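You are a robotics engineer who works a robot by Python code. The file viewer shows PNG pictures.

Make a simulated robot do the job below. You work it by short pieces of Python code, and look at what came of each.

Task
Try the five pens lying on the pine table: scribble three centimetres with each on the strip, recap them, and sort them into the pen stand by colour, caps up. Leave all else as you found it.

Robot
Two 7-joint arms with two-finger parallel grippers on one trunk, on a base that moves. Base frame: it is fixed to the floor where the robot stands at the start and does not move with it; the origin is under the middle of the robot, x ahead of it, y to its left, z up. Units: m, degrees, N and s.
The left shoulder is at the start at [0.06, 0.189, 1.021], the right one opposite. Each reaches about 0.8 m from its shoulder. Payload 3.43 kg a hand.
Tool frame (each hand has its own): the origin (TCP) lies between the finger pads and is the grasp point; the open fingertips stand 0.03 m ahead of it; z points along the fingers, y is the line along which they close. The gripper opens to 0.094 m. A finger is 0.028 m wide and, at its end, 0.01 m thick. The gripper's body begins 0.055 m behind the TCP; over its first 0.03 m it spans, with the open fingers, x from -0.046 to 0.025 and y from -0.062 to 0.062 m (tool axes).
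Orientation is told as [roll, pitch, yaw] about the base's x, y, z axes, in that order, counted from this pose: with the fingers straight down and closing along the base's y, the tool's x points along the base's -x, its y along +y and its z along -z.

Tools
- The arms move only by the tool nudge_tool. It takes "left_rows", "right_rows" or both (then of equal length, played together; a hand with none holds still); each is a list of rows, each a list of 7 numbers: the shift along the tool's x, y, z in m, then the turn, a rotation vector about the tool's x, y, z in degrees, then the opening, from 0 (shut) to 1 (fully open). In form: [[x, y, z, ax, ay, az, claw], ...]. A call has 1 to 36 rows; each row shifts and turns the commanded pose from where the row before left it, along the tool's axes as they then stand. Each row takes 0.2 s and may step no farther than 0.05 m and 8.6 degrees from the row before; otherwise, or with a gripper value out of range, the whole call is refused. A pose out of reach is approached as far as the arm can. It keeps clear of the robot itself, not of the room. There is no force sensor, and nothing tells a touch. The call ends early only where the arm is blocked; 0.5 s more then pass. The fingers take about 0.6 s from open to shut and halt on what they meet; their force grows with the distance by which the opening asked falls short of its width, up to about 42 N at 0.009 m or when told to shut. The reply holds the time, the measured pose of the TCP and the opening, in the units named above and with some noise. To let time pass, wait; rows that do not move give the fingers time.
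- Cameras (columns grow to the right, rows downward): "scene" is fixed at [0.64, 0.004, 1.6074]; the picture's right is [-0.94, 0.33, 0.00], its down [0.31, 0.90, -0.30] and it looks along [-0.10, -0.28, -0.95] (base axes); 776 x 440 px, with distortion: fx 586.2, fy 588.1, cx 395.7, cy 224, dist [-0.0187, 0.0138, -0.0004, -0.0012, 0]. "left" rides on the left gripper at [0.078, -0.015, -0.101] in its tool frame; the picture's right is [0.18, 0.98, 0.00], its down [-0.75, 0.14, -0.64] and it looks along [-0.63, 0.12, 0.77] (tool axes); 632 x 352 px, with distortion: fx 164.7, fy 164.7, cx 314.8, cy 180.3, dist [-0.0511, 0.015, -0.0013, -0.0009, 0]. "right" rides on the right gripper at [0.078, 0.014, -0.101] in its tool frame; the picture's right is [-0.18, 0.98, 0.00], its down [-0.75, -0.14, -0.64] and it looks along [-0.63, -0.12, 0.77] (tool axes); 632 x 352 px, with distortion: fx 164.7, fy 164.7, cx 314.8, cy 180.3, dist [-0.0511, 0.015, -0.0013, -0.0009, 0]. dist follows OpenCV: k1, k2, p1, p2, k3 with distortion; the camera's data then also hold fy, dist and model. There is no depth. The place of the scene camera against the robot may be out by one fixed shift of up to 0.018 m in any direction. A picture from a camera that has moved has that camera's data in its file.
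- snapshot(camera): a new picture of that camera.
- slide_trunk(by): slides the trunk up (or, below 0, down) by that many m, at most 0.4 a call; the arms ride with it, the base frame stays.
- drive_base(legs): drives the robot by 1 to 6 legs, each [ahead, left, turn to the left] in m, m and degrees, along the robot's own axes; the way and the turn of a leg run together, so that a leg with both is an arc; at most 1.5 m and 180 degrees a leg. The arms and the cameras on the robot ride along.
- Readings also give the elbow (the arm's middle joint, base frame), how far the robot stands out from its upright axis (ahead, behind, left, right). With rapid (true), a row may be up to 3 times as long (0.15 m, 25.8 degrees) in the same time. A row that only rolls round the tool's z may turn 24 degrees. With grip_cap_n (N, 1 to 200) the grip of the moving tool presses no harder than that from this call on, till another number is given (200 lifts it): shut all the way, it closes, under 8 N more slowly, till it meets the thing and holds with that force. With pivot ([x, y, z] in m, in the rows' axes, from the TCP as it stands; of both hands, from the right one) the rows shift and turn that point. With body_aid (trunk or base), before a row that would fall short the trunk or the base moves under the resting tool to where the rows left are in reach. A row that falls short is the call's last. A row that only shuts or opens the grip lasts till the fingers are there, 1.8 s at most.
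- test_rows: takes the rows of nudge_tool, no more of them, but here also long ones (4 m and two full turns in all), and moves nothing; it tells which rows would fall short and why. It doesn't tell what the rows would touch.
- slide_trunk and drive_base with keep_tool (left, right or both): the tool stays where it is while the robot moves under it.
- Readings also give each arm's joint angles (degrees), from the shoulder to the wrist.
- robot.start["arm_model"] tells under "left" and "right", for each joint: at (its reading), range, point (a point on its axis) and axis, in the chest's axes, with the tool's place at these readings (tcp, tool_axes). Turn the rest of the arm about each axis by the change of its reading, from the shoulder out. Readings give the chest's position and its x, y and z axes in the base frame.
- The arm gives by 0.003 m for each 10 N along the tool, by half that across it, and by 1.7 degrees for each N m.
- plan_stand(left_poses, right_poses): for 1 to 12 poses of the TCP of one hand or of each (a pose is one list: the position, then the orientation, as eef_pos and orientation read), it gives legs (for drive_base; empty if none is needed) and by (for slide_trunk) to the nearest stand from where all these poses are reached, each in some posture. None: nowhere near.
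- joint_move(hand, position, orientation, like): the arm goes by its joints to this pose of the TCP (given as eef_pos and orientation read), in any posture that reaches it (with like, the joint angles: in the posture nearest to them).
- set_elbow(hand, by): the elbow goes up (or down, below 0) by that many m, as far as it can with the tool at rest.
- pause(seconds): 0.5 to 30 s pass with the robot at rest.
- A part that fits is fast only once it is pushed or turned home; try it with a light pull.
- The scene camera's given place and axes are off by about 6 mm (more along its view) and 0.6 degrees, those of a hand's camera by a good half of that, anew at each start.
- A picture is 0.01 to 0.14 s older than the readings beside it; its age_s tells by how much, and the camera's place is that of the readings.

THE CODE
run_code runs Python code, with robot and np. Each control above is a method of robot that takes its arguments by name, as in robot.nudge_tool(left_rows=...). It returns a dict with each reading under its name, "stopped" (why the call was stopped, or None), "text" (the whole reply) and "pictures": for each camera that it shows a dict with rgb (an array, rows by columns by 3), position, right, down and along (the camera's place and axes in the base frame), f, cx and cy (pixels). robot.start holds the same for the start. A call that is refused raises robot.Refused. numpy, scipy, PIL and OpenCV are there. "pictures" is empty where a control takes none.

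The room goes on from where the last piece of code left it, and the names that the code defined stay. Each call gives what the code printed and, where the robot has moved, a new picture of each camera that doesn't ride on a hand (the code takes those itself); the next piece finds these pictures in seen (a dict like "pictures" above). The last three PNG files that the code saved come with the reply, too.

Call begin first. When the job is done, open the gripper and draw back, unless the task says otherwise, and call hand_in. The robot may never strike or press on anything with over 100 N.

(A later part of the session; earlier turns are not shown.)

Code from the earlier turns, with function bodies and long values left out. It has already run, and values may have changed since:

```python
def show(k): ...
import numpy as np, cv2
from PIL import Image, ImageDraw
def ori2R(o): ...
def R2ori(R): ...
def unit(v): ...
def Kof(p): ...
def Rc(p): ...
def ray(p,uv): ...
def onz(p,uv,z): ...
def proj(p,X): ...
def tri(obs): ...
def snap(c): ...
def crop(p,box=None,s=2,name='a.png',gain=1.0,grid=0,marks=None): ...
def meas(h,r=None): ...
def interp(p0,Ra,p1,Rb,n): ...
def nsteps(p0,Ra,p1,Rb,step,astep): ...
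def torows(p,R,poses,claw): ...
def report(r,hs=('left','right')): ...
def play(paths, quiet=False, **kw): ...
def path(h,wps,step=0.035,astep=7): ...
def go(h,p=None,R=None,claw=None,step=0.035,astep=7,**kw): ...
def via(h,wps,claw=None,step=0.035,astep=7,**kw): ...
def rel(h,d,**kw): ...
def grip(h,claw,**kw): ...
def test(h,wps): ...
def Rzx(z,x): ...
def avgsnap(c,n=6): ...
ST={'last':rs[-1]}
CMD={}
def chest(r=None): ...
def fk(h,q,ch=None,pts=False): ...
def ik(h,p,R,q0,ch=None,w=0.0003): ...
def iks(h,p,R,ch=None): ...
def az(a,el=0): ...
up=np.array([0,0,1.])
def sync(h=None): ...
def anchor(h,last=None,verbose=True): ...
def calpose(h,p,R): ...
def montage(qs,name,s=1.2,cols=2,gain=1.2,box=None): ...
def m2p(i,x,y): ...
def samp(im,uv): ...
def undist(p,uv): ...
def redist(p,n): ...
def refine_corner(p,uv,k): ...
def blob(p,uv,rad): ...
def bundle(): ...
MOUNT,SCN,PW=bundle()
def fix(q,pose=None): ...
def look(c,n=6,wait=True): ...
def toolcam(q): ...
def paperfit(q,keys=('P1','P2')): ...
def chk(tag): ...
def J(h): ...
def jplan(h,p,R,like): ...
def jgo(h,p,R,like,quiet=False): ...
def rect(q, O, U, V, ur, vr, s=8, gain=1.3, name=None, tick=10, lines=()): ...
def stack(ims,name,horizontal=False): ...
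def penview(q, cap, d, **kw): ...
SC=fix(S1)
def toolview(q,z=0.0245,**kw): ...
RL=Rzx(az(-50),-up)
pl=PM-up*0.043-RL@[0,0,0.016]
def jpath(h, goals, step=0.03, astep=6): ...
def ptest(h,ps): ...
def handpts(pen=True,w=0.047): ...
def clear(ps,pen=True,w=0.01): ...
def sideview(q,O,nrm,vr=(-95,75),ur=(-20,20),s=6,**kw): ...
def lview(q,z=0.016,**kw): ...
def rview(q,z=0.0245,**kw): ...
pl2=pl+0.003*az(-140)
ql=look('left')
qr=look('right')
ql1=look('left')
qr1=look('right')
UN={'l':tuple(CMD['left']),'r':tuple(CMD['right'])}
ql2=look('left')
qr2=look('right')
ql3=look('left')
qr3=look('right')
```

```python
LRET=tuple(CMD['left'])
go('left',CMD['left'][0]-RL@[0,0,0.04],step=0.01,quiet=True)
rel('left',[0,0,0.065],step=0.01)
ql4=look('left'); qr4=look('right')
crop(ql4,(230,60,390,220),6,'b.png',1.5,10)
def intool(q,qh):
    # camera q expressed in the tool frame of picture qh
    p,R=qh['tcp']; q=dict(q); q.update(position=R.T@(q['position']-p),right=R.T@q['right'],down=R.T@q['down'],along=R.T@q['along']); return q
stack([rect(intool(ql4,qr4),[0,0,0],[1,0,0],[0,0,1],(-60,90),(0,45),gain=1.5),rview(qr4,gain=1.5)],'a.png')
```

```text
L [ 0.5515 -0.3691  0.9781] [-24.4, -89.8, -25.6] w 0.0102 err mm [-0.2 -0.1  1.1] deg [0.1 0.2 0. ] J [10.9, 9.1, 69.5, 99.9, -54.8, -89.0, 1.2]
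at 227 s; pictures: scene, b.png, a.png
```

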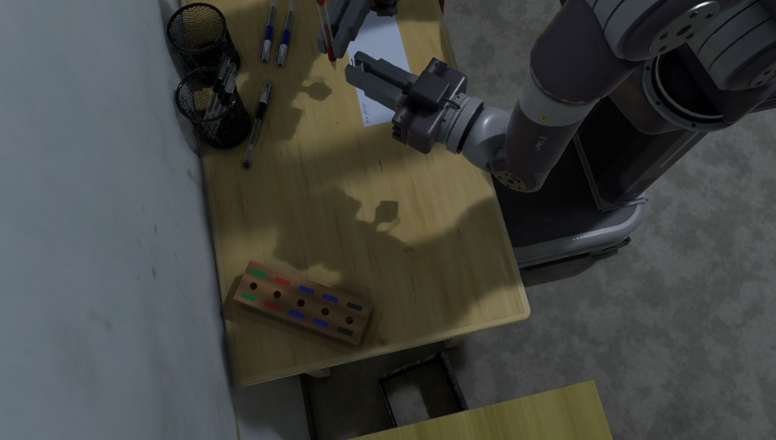

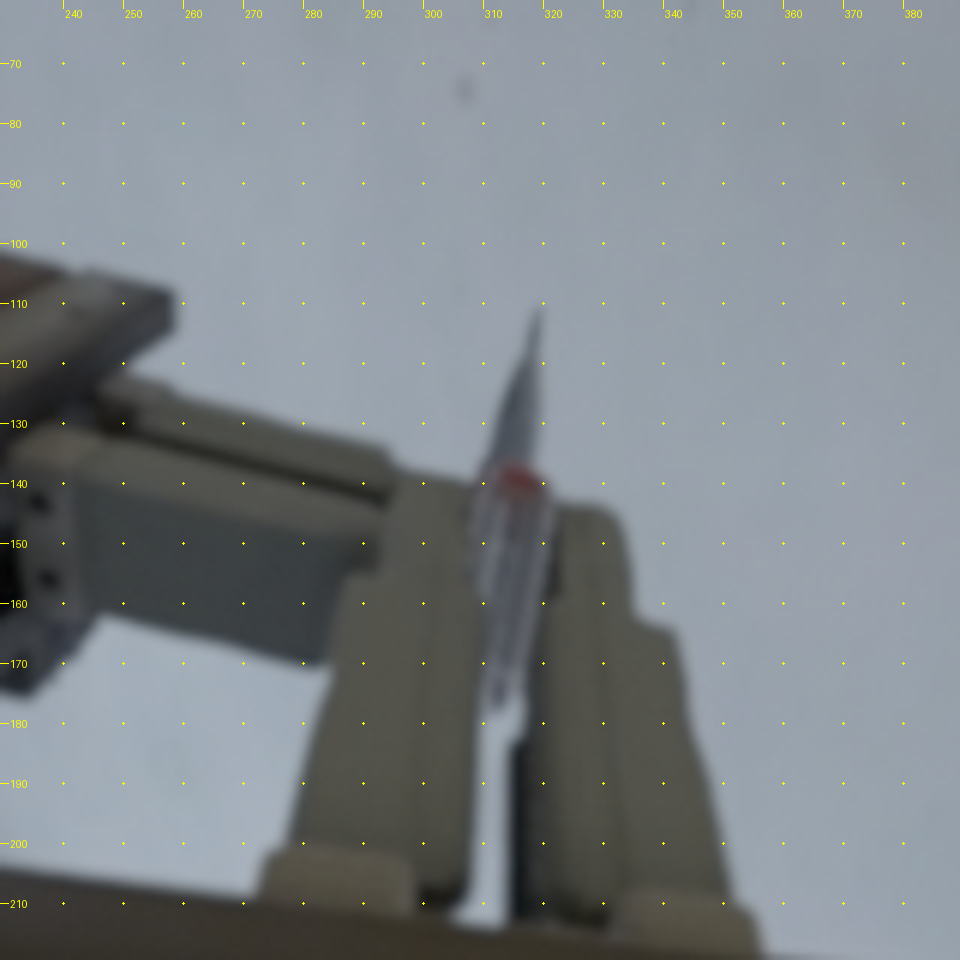

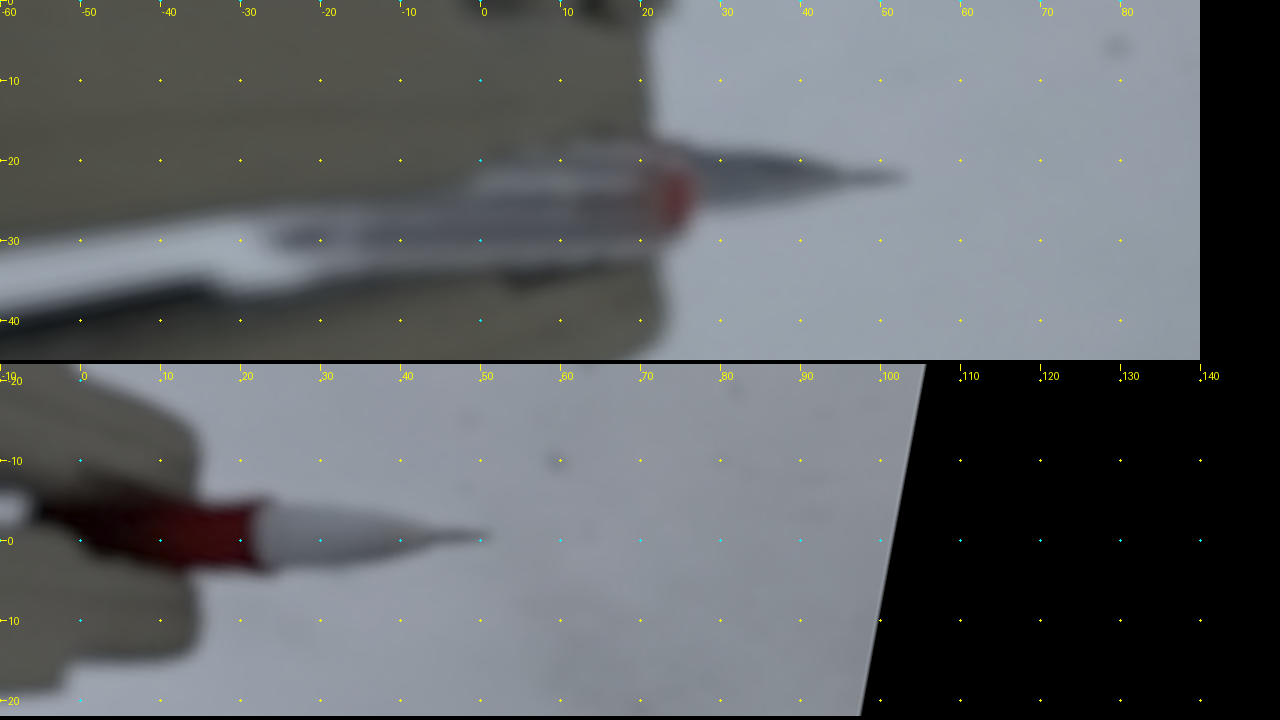

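```python
def reanchor(h,last=None):
    f,D=anchor(h,last)
    return f,D
fL,DL=anchor('left',12); fR,DR=anchor('right')
UN={'l':(fL(UN['l'][0]),DL@UN['l'][1]),'r':(fR(UN['r'][0]),DR@UN['r'][1])}
LPARK=np.array([0.52,-0.27,1.0])
go('left',LPARK)
TIP=np.array([0.052,-0.0004,0.0243])
RW=Rzx(az(15,-35),-up)
def tippose(t,R=None):
    R=RW if R is None else R
    return np.array(t)-R@TIP
ZPAP=0.7470
t0=np.array([0.478,-0.475,ZPAP])
ps=path('right',[(tippose(t0+[0,0,0.06]),RW)]); print(ptest('right',ps),clear(ps),[list(map(int,q)) for q in iks('right',tippose(t0),RW)])
play({'right':ps})
go('right',tippose(t0+[0,0,0.012]),step=0.01)
q=look('right'); crop(q,None,2.4,'a.png',1.2,20)
```

```text
anchor left 12 mm [0.91 0.95 0.3 ] sd [1.51 0.85 0.69] deg [-0.032  0.132  0.159]
anchor right 16 mm [-0.78 -1.8  -0.64] sd [0.64 0.87 0.88] deg [ 0.23  -0.045 -0.22 ]
L [ 0.5196 -0.2687  1.0027] [-41.1, -89.8, -9.1] w 0.0102 err mm [-0.4  1.3  2.7] deg [ 0.1  0.1 -0.4] J [37.1, 4.8, 66.8, 104.2, -81.1, -89.2, 4.3]
every row is in reach {'table': 0.053, 'wall': 0.22, 'cups': 0.141, 'stand': 0.282, 'pens in stand': 0.276} [[-33, 50, 34, 121, 10, -80, 5]]
R [ 0.4865 -0.4724  0.8633] [-0.4, -55.0, 15.4] w 0.0094 err mm [-1.  -0.4 -0.2] deg [-0.2 -0.1  0.1] J [-33.6, 24.1, 50.0, 120.0, 11.2, -68.8, 3.0]
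R [ 0.4874 -0.4715  0.8145] [-0.4, -55.0, 15.4] w 0.0094 err mm [-0.1  0.5 -1. ] deg [-0.2 -0.1  0.1] J [-33.8, 33.8, 53.5, 110.9, 11.0, -72.8, 3.9]
at 233 s; pictures: scene, a.png
```

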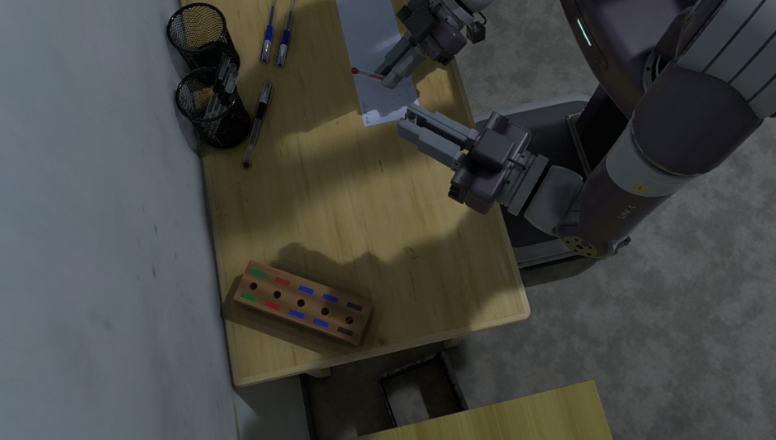

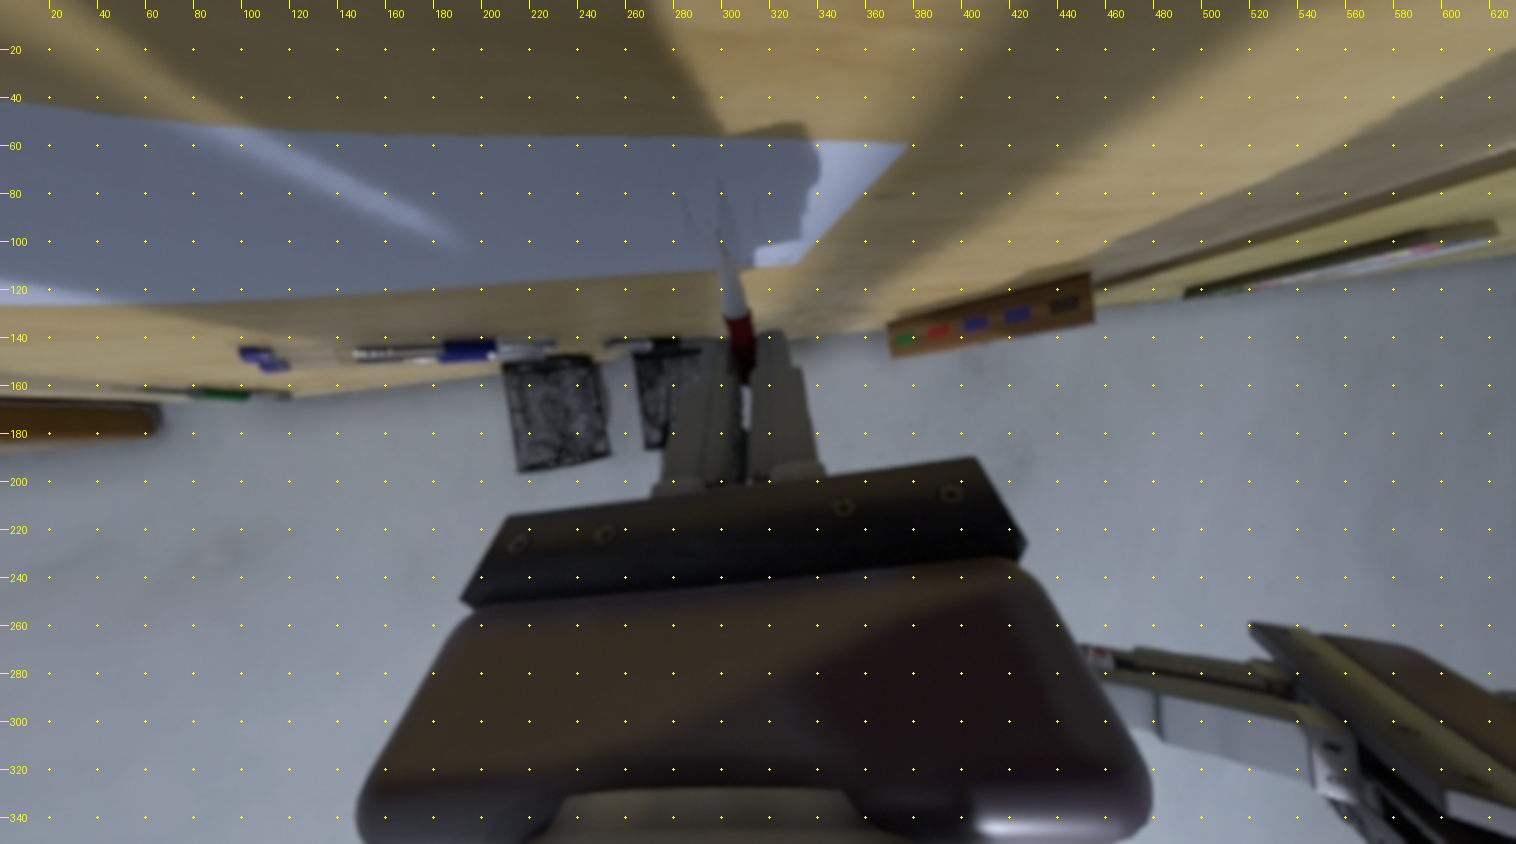

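```python
EA=unit(PW['P2']-PW['P1']); EB=unit(PW['P3']-PW['P1']); EA[2]=EB[2]=0
def ab(a,b,h=0): 
    p=PW['P1']+EA*a/1000+EB*b/1000; return np.array([p[0],p[1],ZPAP+h/1000])
def enh(q,box,s=8,label='',lo=None,hi=None):
    x0,y0,x1,y1=box; a=q['rgb'][y0:y1,x0:x1]; m=np.median(a); lo=m-22 if lo is None else lo; hi=m+22 if hi is None else hi
    a=a-np.median(a,(0,1))+m
    I=Image.fromarray(np.clip((a-lo)/(hi-lo)*255,0,255).astype(np.uint8)).resize(((x1-x0)*s,(y1-y0)*s),Image.BICUBIC); ImageDraw.Draw(I).text((3,3),label,fill=(255,0,0)); return I
ims=[];qq=[]
for h in [8,5,3,2,1]:
    go('right',tippose(ab(30,35,h)),step=0.003,quiet=True); q=look('right',10); qq.append(q)
    p,R=meas('right'); print(h,(p+R@TIP)[2]-ZPAP, paperfit(fix(q,(CMD['right'][0],R)))[0]-CMD['right'][0])
    ims.append(enh(q,(282,72,318,112),8,str(h)))
stack(ims,'a.png',True)
```

```text
8 0.007468127665174906 [ 0.0009  0.0027 -0.0007]
5 0.003968127665174848 [-0.001   0.0019  0.0004]
3 0.001268127665174812 [ 0.001   0.0011 -0.0007]
2 0.0017681276651748679 [ 0.0004  0.0017 -0.0001]
1 0.000768127665174867 [-0.0001  0.0016  0.0002]
at 239 s; pictures: scene, a.png
```

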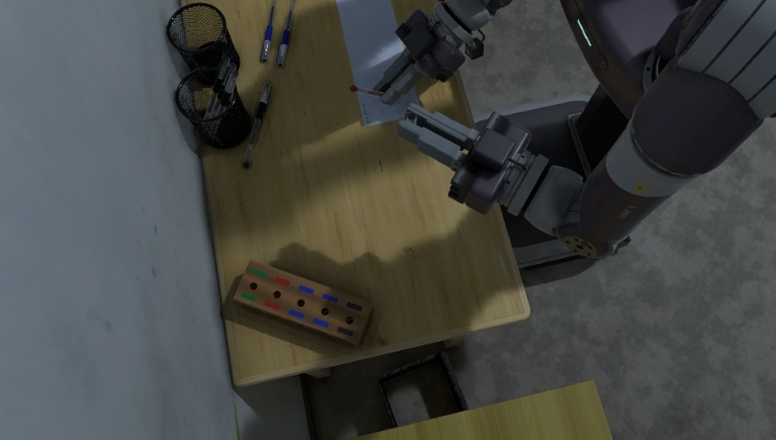

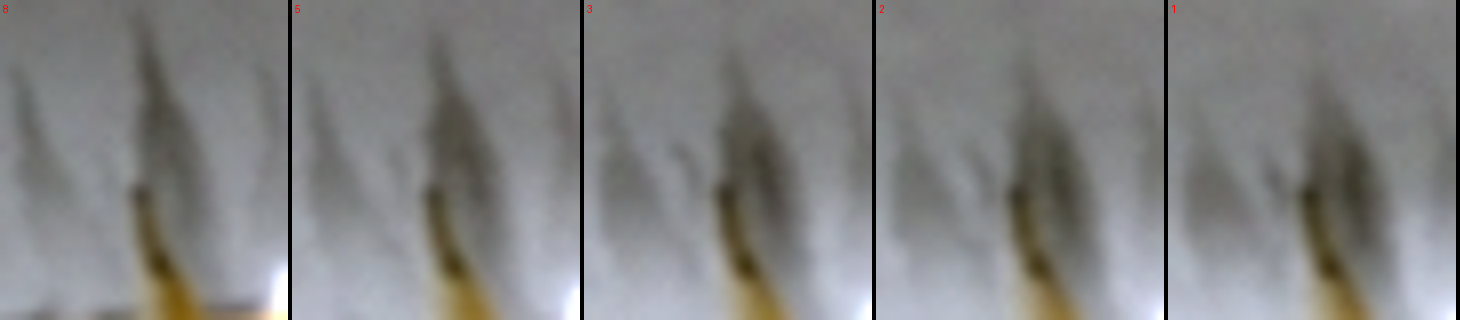

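```python
go('right',tippose(ab(30,35,-0.6)),step=0.001,quiet=True)
go('right',tippose(ab(30,47,-0.6)),step=0.002)
q=look('right',10); p,R=meas('right'); print((p+R@TIP)[2]-ZPAP, paperfit(fix(q,(CMD['right'][0],R)))[0]-CMD['right'][0])
stack([enh(q,(270,72,340,112),8),crop(q,(270,72,340,112),8,None,1.3)],'a.png',True)
```

```text
R [ 0.4966 -0.4649  0.8023] [-0.4, -55.0, 15.4] w 0.0094 err mm [ 0.2 -0.9 -0.6] deg [-0.2 -0.1  0.1] J [-34.7, 36.7, 52.9, 107.3, 11.8, -71.5, 3.9]
-0.0011318723348251458 [-0.0002  0.0012  0.0006]
at 242 s; pictures: scene, a.png
```

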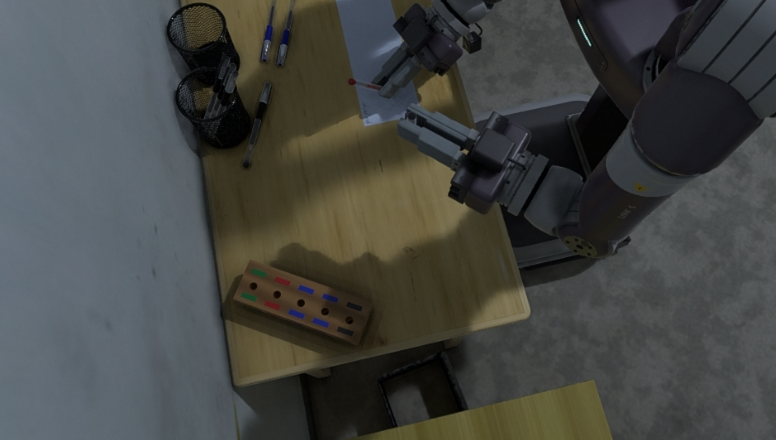

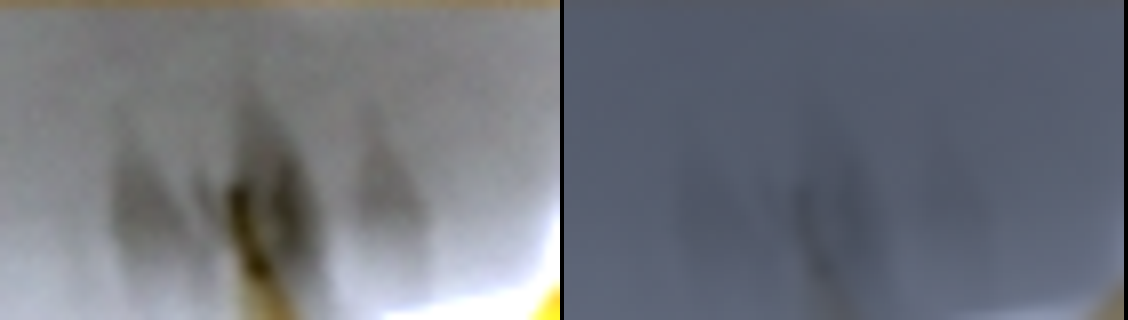

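```python
def stroke(a,b0,b1,h):
    go('right',tippose(ab(a,b0,h)),step=0.001,quiet=True)
    go('right',tippose(ab(a,b1,h)),step=0.002,quiet=True)
    q=look('right',10); p,R=meas('right'); print('tip h',round(((p+R@TIP)[2]-ZPAP)*1000,1),'vision',((paperfit(fix(q,(CMD['right'][0],R)))[0]-CMD['right'][0])*1000).round(1),ST['last']['right_orientation'])
    return q
q=stroke(30,47,59,-1.6)
stack([enh(q,(270,72,340,112),8),crop(q,(270,72,340,112),8,None,1.3)],'a.png',True)
```

```text
tip h -1.9 vision [0. 0. 0.] [-0.2, -55.1, 15.4]
at 245 s; pictures: scene, a.png
```

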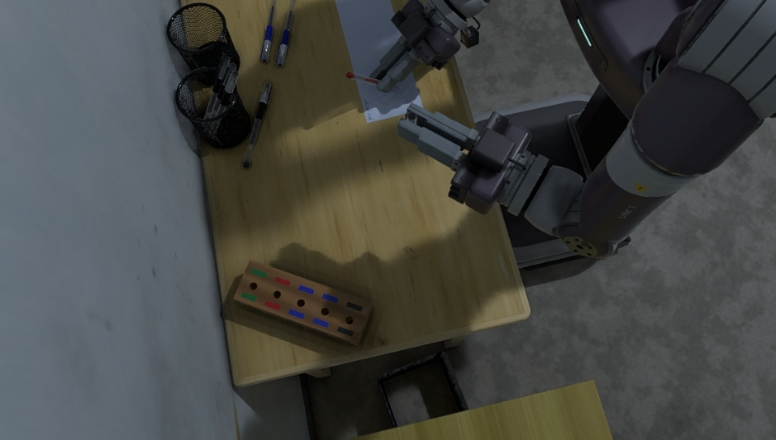

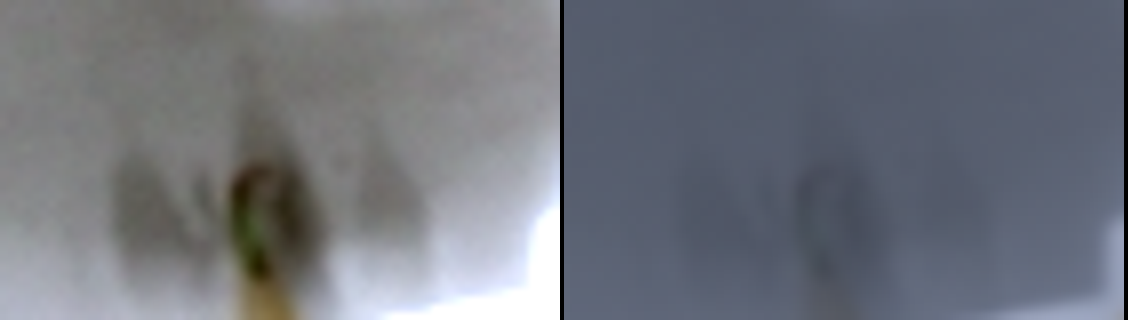

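```python
go('right',tippose(ab(30,59,10)),step=0.003)
q=look('right',10)
go('right',tippose(ab(30,140,60)))
s=look('scene',10)
def paperview(q,**kw): return rect(q,ab(0,0),EB,EA,(-30,320),(-30,120),s=4,**kw)
stack([paperview(SC),paperview(s)],'a.png')
stack([crop(q,(200,30,420,130),6,None,1.5),enh(q,(260,60,360,112),10)],'b.png')
```

```text
R [ 0.497  -0.4754  0.8135] [-0.4, -54.8, 15.4] w 0.0094 err mm [ 1.8  0.5 -0. ] deg [-0.3  0.1  0.1] J [-31.8, 34.1, 53.1, 109.8, 9.3, -71.8, 3.1]
R [ 0.4861 -0.5574  0.8637] [-0.4, -54.9, 15.4] w 0.0094 err mm [-0.8 -0.9  0.2] deg [-0.2  0.   0.1] J [-8.2, 22.1, 53.2, 122.6, -10.9, -72.7, -4.3]
at 248 s; pictures: scene, a.png, b.png
```

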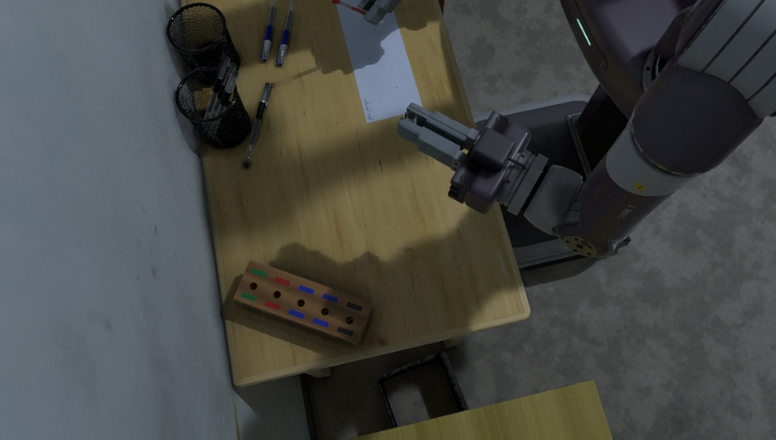

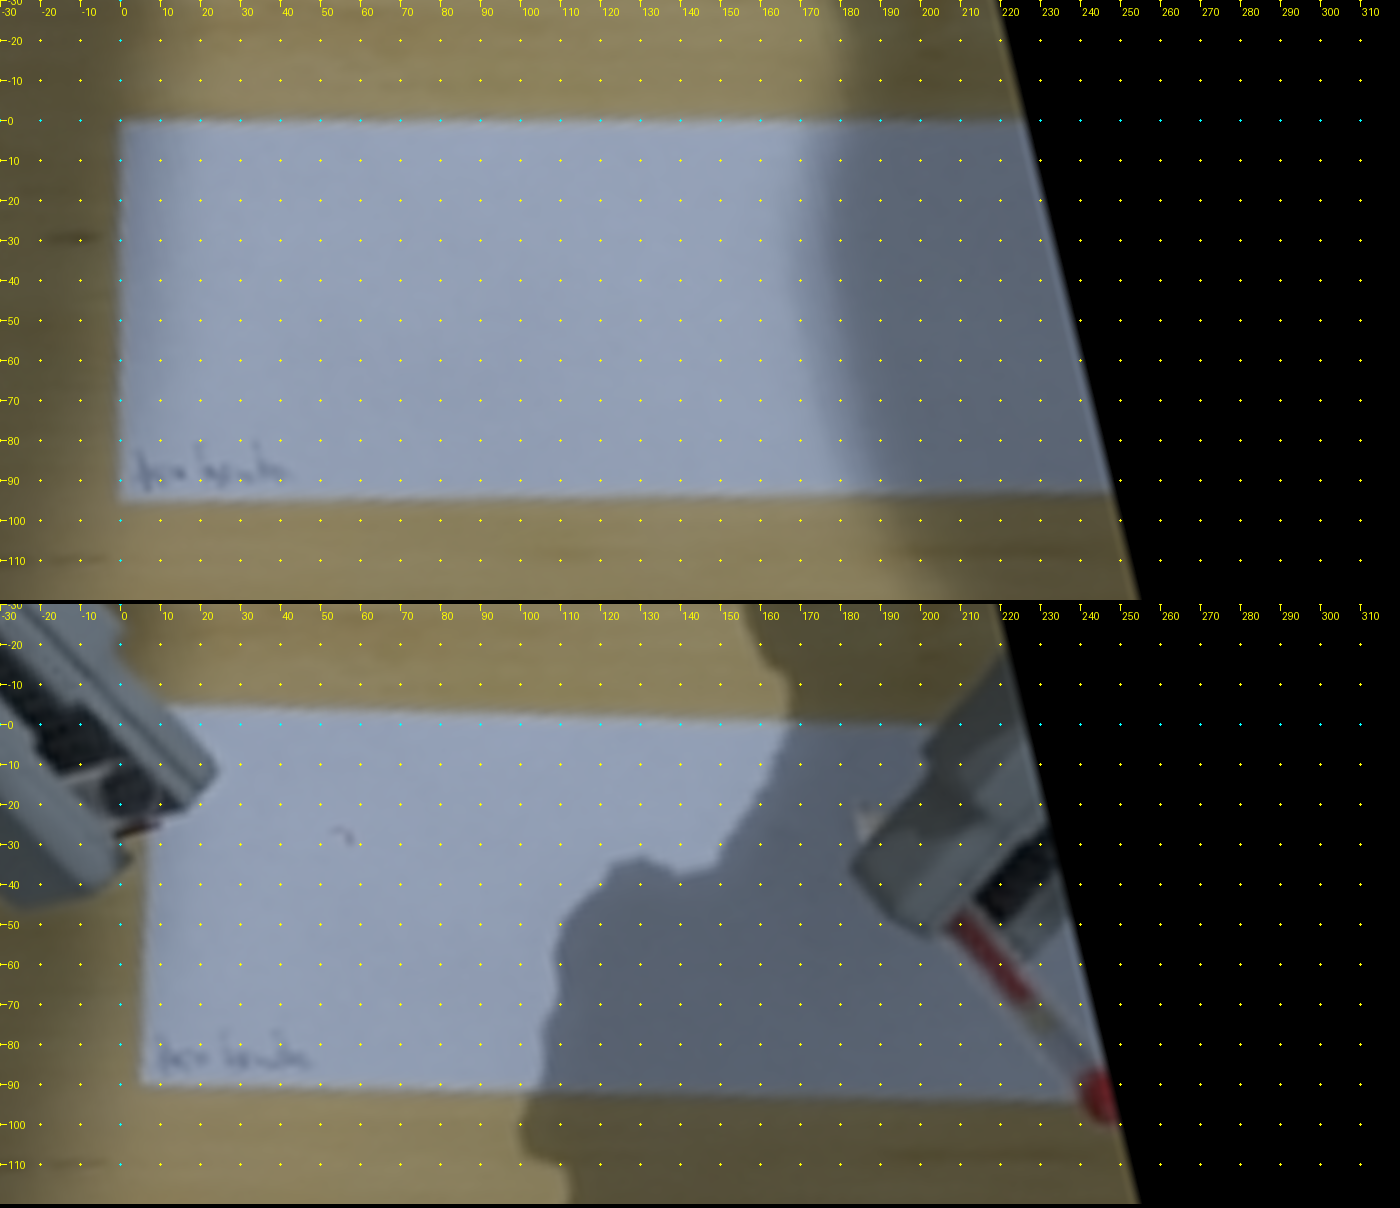

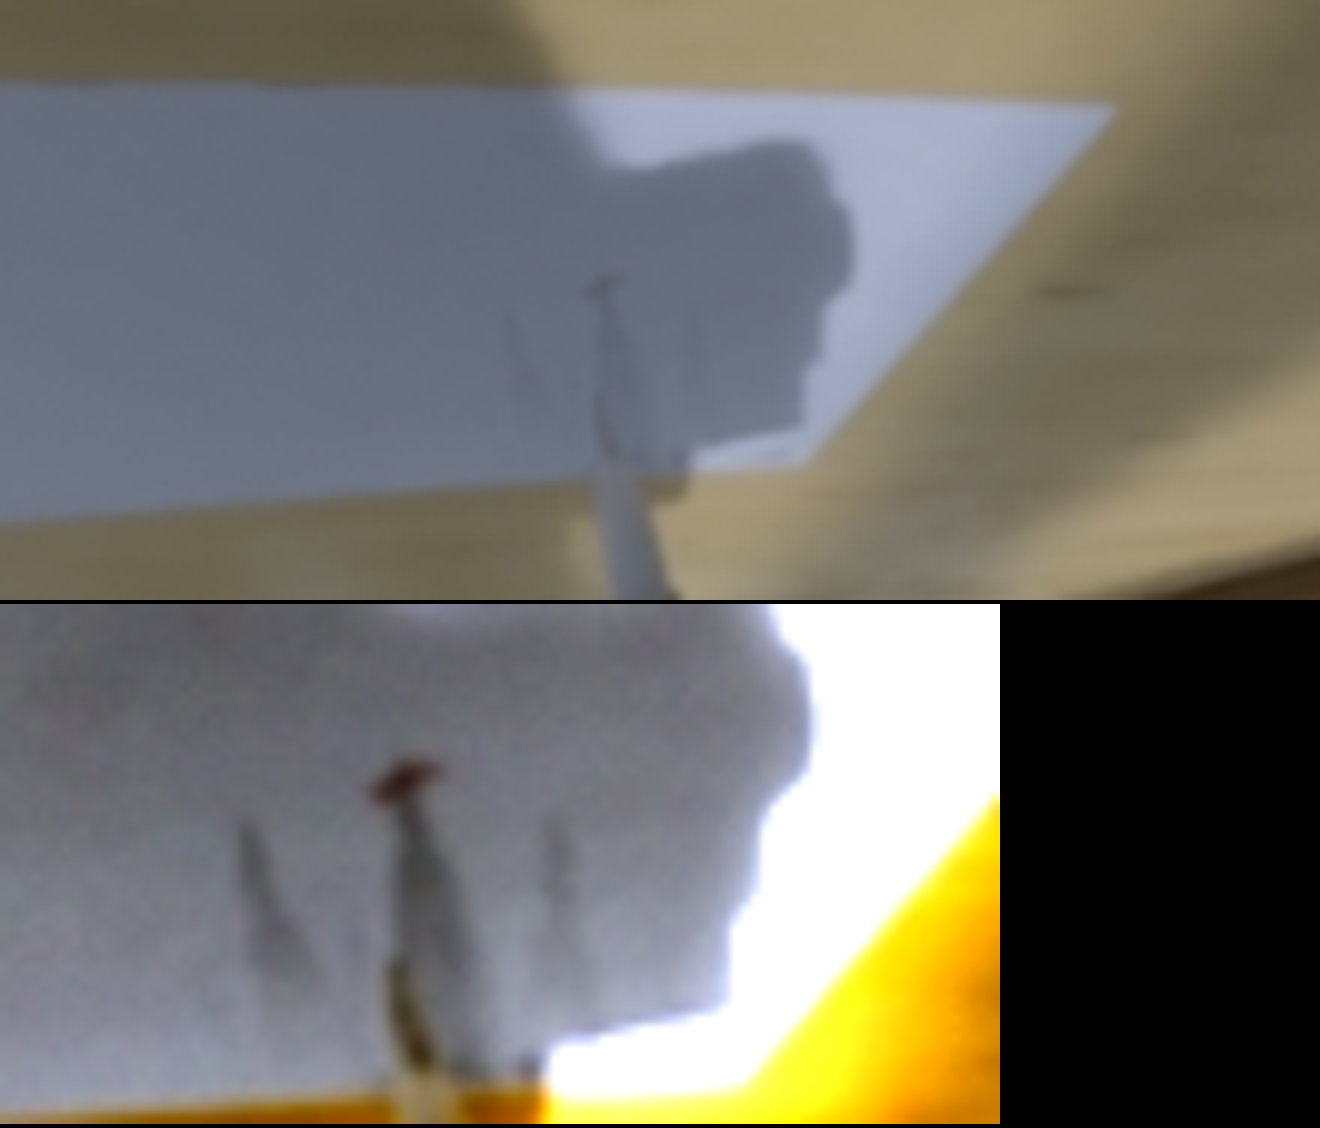

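```python
RH=Rzx(az(-96,-72),-up)
FC=np.array([0.013,0,0.0295])  # lowest finger corner
def holdpose(a,b,h): return ab(a,b,h)-RH@FC
go('right',tippose(ab(30,190,50)))
print([list(map(int,q)) for q in iks('left',holdpose(45,25,0),RH)])
ps=path('left',[(holdpose(45,0,110),RH),(holdpose(45,25,20),RH)]); print(ptest('left',ps),clear(ps,False))
def handdist(pl_,pr_):
    A=pl_[0]+handpts(False,.005)@pl_[1].T; B=pr_[0]+handpts(True,.005)@pr_[1].T
    return np.linalg.norm(A[:,None]-B[None],axis=2).min()
print(min(handdist(p,CMD['right']) for p in ps))
for b in (100,120,140): print(b,handdist((holdpose(45,25,0),RH),(tippose(ab(25,b,0)),RW)),handdist((holdpose(45,25,0),RH),(tippose(ab(70,b,0)),RW)))
```

```text
R [ 0.4809 -0.6061  0.8526] [-0.2, -54.9, 15.0] w 0.0094 err mm [-0.9  0.1 -0.9] deg [-0.1  0.1 -0.2] J [7.9, 24.6, 54.2, 120.4, -24.3, -72.3, -9.6]
[[-20, 44, 25, 100, -105, -17, 36], [-20, 44, 25, 100, 76, 17, -144]]
every row is in reach {'table': 0.019, 'wall': 0.25, 'cups': 0.136, 'stand': 0.18, 'pens in stand': 0.161}
0.09389145044587129
100 0.011741294948164959 0.0056184953815679
120 0.0225508596066059 0.019811386193204408
140 0.04097834219562689 0.039413380387983366
at 249 s; pictures: scene
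```

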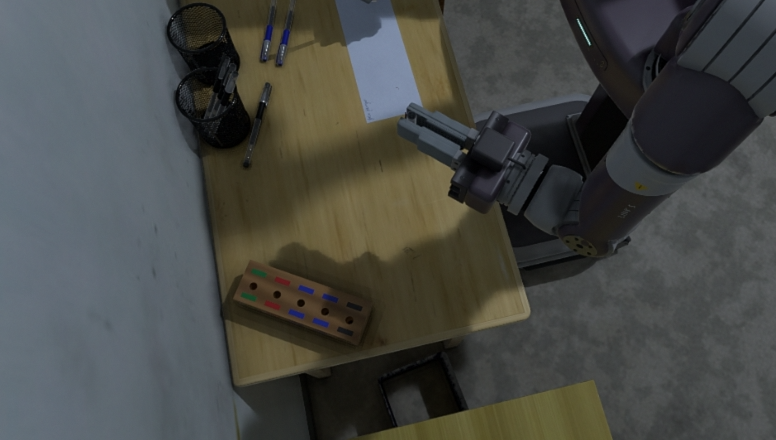

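```python
RH=Rzx(az(-100,-68),-up); RW=Rzx(az(25,-35),-up)
go('right',tippose(ab(18,180,40)),RW)
print([list(map(int,q)) for q in iks('left',holdpose(25,25,0),RH)],handdist((holdpose(25,25,0),RH),(tippose(ab(18,135,0)),RW)))
ps=path('left',[(holdpose(25,0,110),RH),(holdpose(25,25,20),RH)]); print(ptest('left',ps),clear(ps,False))
play({'left':ps})
for h in [6,3,1.5,0,-1,-2]:
    go('left',holdpose(25,25,h),step=0.003,quiet=True); p,R=meas('left'); print(h,round(((p+R@FC)[2]-ZPAP)*1000,1),ST['last']['left_orientation'],ST['last']['left_grip_width'])
ql=look('left'); qr=look('right')
crop(ql,None,2,'a.png',1.3);crop(qr,None,2,'b.png',1.3)
```

```text
R [ 0.4706 -0.5954  0.8437] [0.3, -55.2, 24.8] w 0.0094 err mm [ 0.4 -1.9  0.2] deg [ 0.2 -0.1  0. ] J [13.2, 27.1, 54.2, 118.1, -37.6, -70.0, -14.2]
[[-18, 44, 25, 104, -92, -21, 18], [-18, 44, 25, 104, 88, 21, -162], [-18, 31, 50, 87, 72, 22, -146]] 0.04339281124806332
every row is in reach {'table': 0.019, 'wall': 0.266, 'cups': 0.158, 'stand': 0.18, 'pens in stand': 0.162}
L [ 0.4812 -0.4477  0.7998] [0.0, -22.0, -100.2] w 0.0101 err mm [-2.8 -2.2  0.6] deg [-0.   0.  -0.2] J [-18.8, 26.9, 48.7, 90.5, -109.5, -22.6, 36.7]
6 5.7 [0.0, -22.1, -100.1] 0.0101
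3 3.9 [0.1, -22.1, -100.2] 0.0101
1.5 0.9 [0.1, -22.1, -100.2] 0.0101
0 0.4 [0.1, -22.1, -100.2] 0.0101
-1 0.3 [0.0, -22.1, -100.1] 0.0101
-2 -0.0 [0.0, -22.1, -100.2] 0.0101
at 258 s; pictures: scene, a.png, b.png
```

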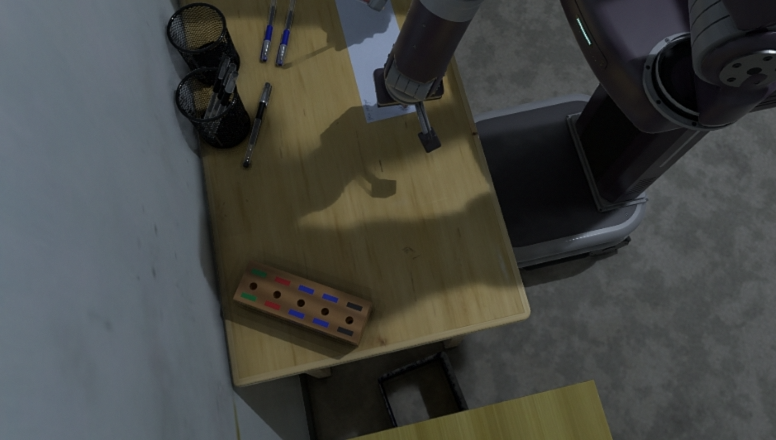

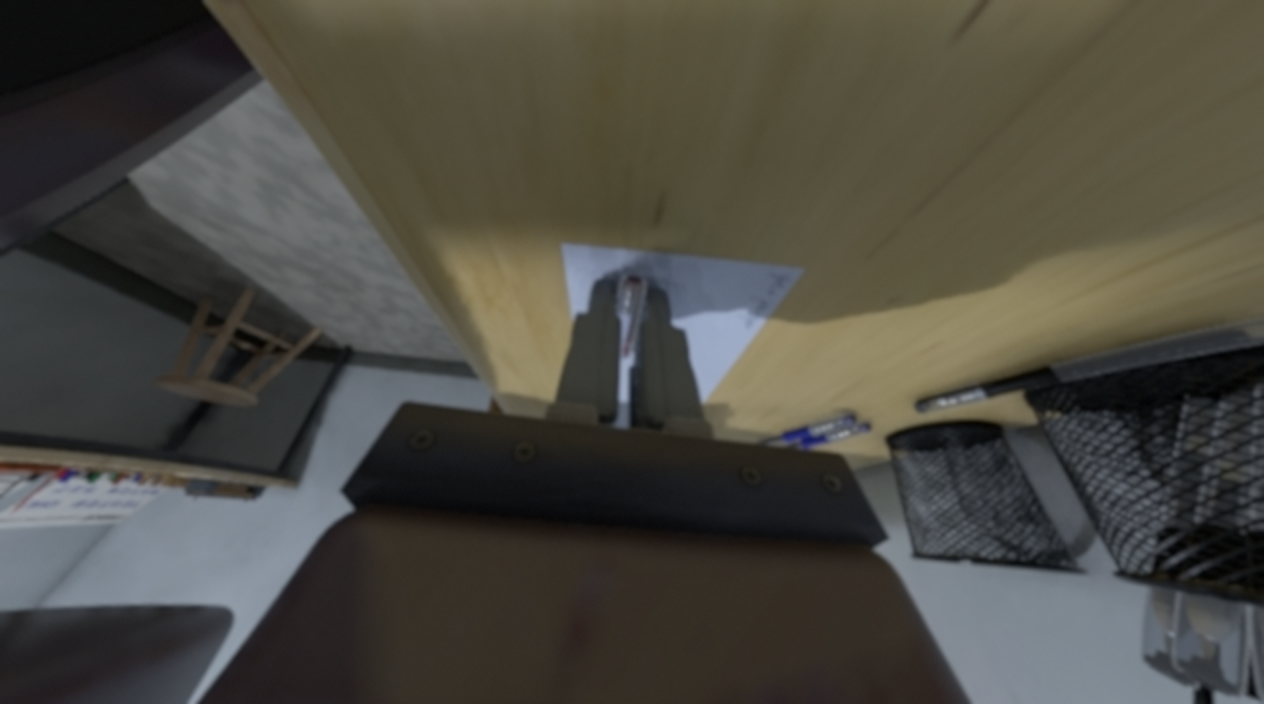

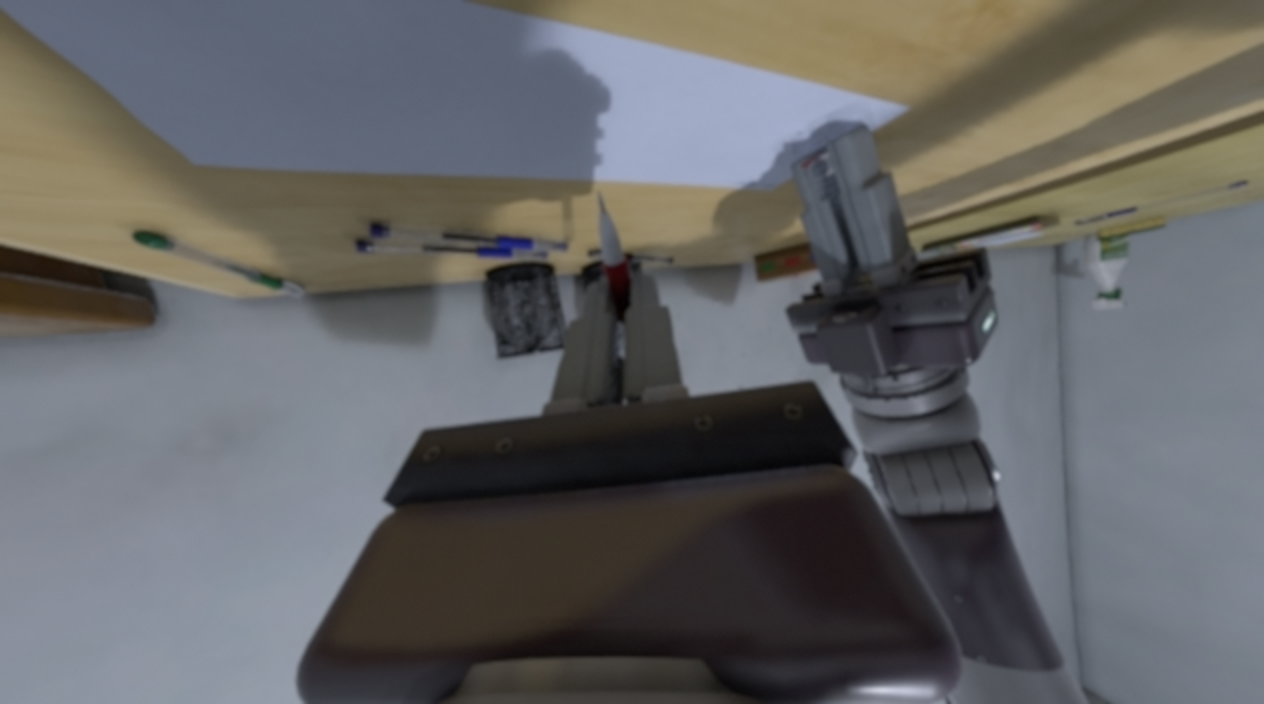

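```python
go('left',holdpose(25,25,-2.5),step=0.003,quiet=True)
def write(a,b0,b1,h):
    go('right',tippose(ab(a,b0,10)),step=0.02,quiet=True)
    go('right',tippose(ab(a,b0,2)),step=0.002,quiet=True)
    go('right',tippose(ab(a,b0,h)),step=0.001,quiet=True)
    hs=[]
    for b in np.linspace(b0,b1,4)[1:]:
        go('right',tippose(ab(a,b,h)),step=0.002,quiet=True); p,R=meas('right'); hs.append(round(((p+R@TIP)[2]-ZPAP)*1000,1))
    q=look('right',10)
    go('right',tippose(ab(a,b1,8)),step=0.002,quiet=True); print('tip heights',hs)
    return q
q0=write(18,135,171,-1.6)
go('right',tippose(ab(18,175,35)),quiet=True)
q=look('right',10); s=look('scene',10)
def inkview(q,ur=(100,220),vr=(-10,105),s=6):
    a,us,vs=rect(q,ab(0,0),EB,EA,ur,vr,s=s,name='raw'); bg=cv2.medianBlur(np.clip(a,0,255).astype(np.uint8),41).astype(float)
    I=Image.fromarray(np.clip(200+(a-bg)*8,0,255).astype(np.uint8)); d=ImageDraw.Draw(I)
    for u in range(ur[0],ur[1],10): d.line([(u-ur[0])*s,0,(u-ur[0])*s,8],fill=(0,0,0)); d.text(((u-ur[0])*s+2,8),str(u),fill=(0,0,0))
    for v in range(vr[0],vr[1],10): d.line([0,(v-vr[0])*s,8,(v-vr[0])*s],fill=(0,0,0)); d.text((10,(v-vr[0])*s),str(v),fill=(0,0,0))
    return I
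stack([inkview(q),inkview(s)],'a.png',True); stack([paperview(s),rview(q,gain=1.5)],'b.png')
```

```text
tip heights [np.float64(-1.3), np.float64(-0.6), np.float64(-0.8)]
at 271 s; pictures: scene, a.png, b.png
```

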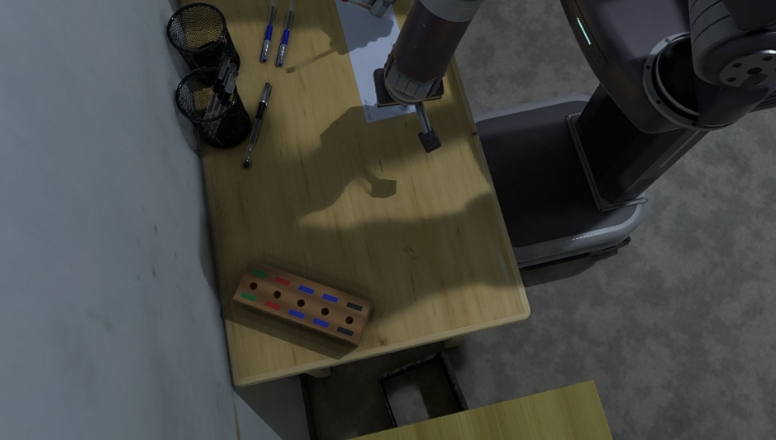

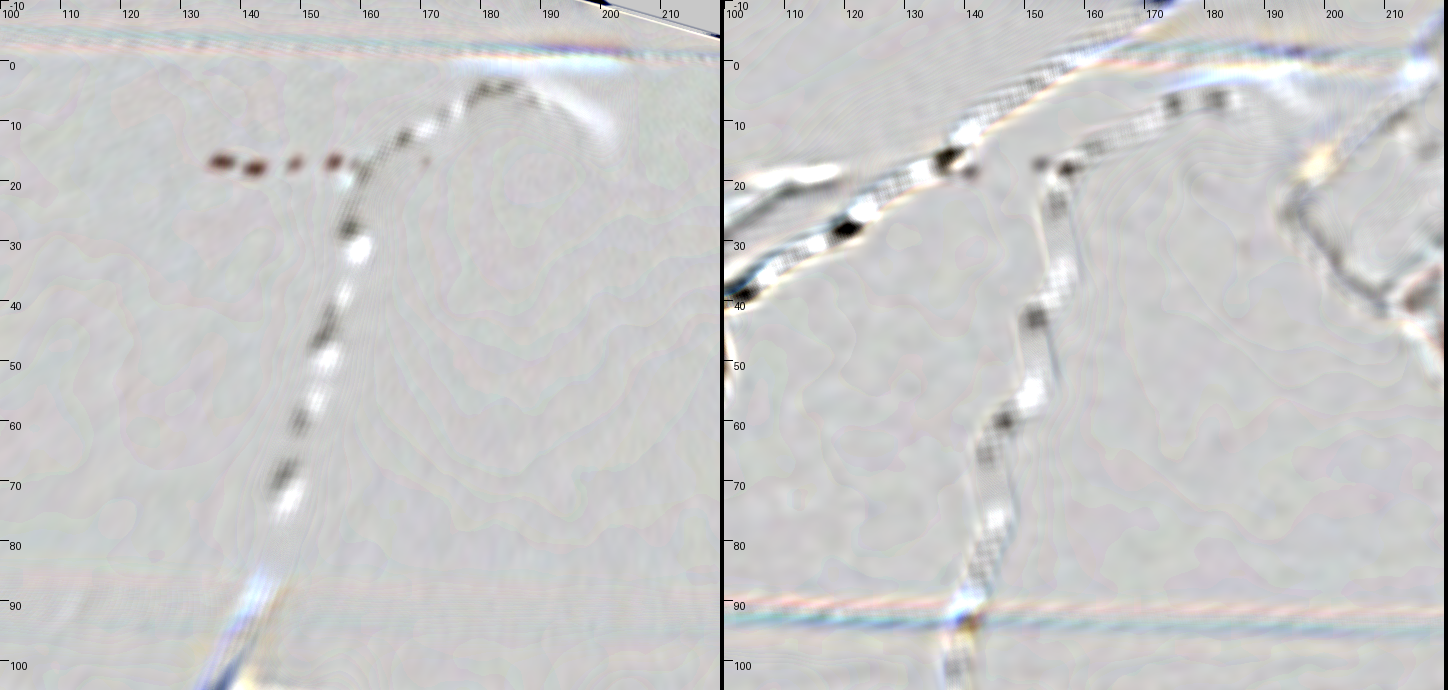

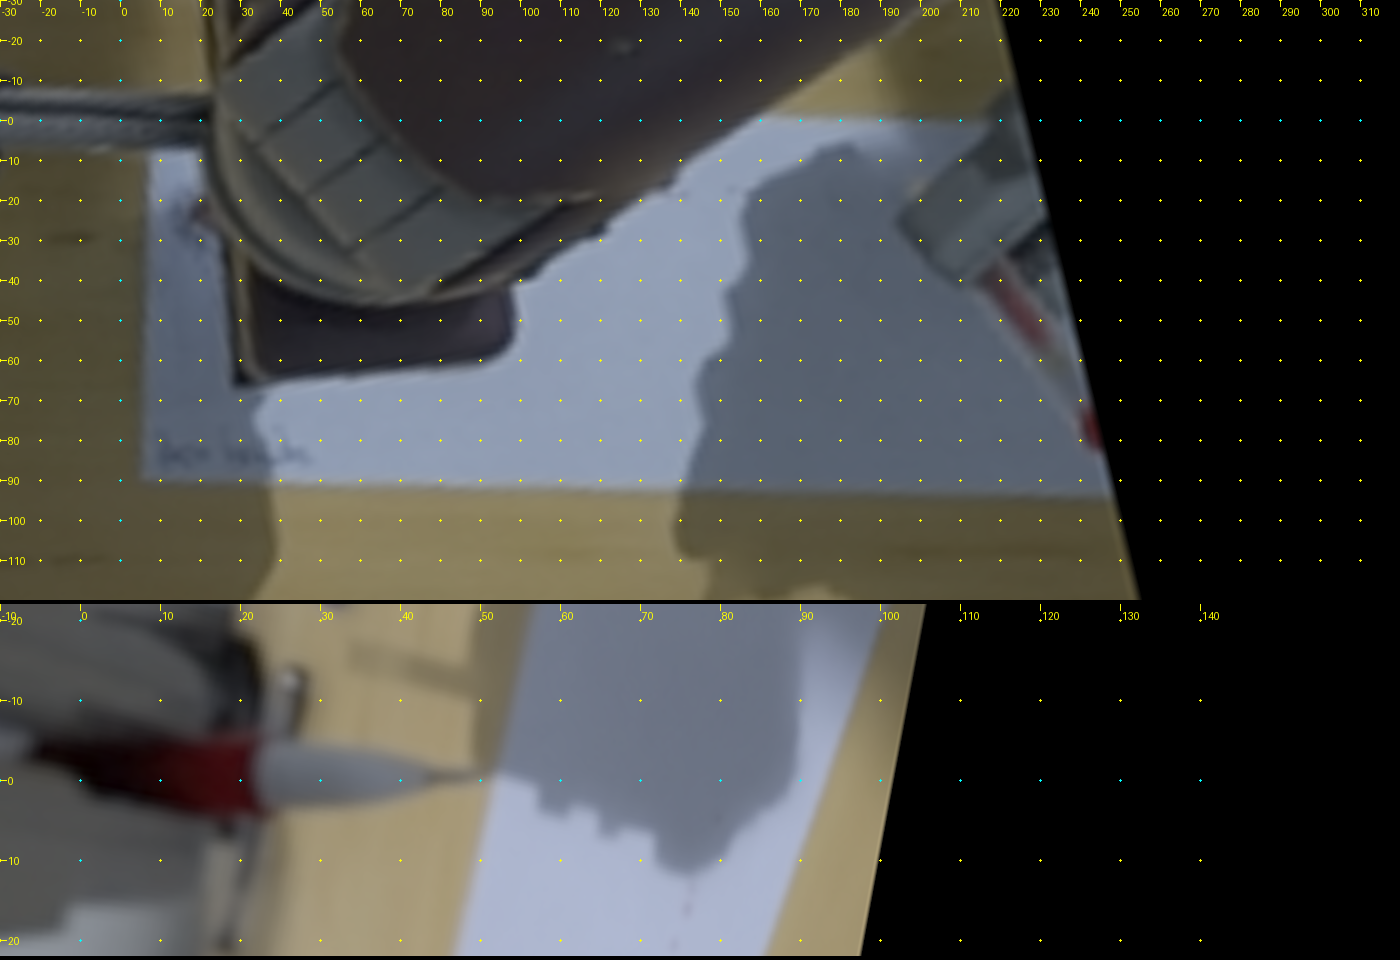

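```python
q0=write(18,135,171,-2.8)
go('right',tippose(ab(18,200,35)),quiet=True)
q=look('right',10); s=look('scene',10)
stack([inkview(q),inkview(s)],'a.png',True); stack([paperview(q),rview(q,gain=1.5),rview(q0,gain=1.5)],'b.png')
```

```text
tip heights [np.float64(-1.3), np.float64(-2.7), np.float64(-1.5)]
at 283 s; pictures: scene, a.png, b.png
```

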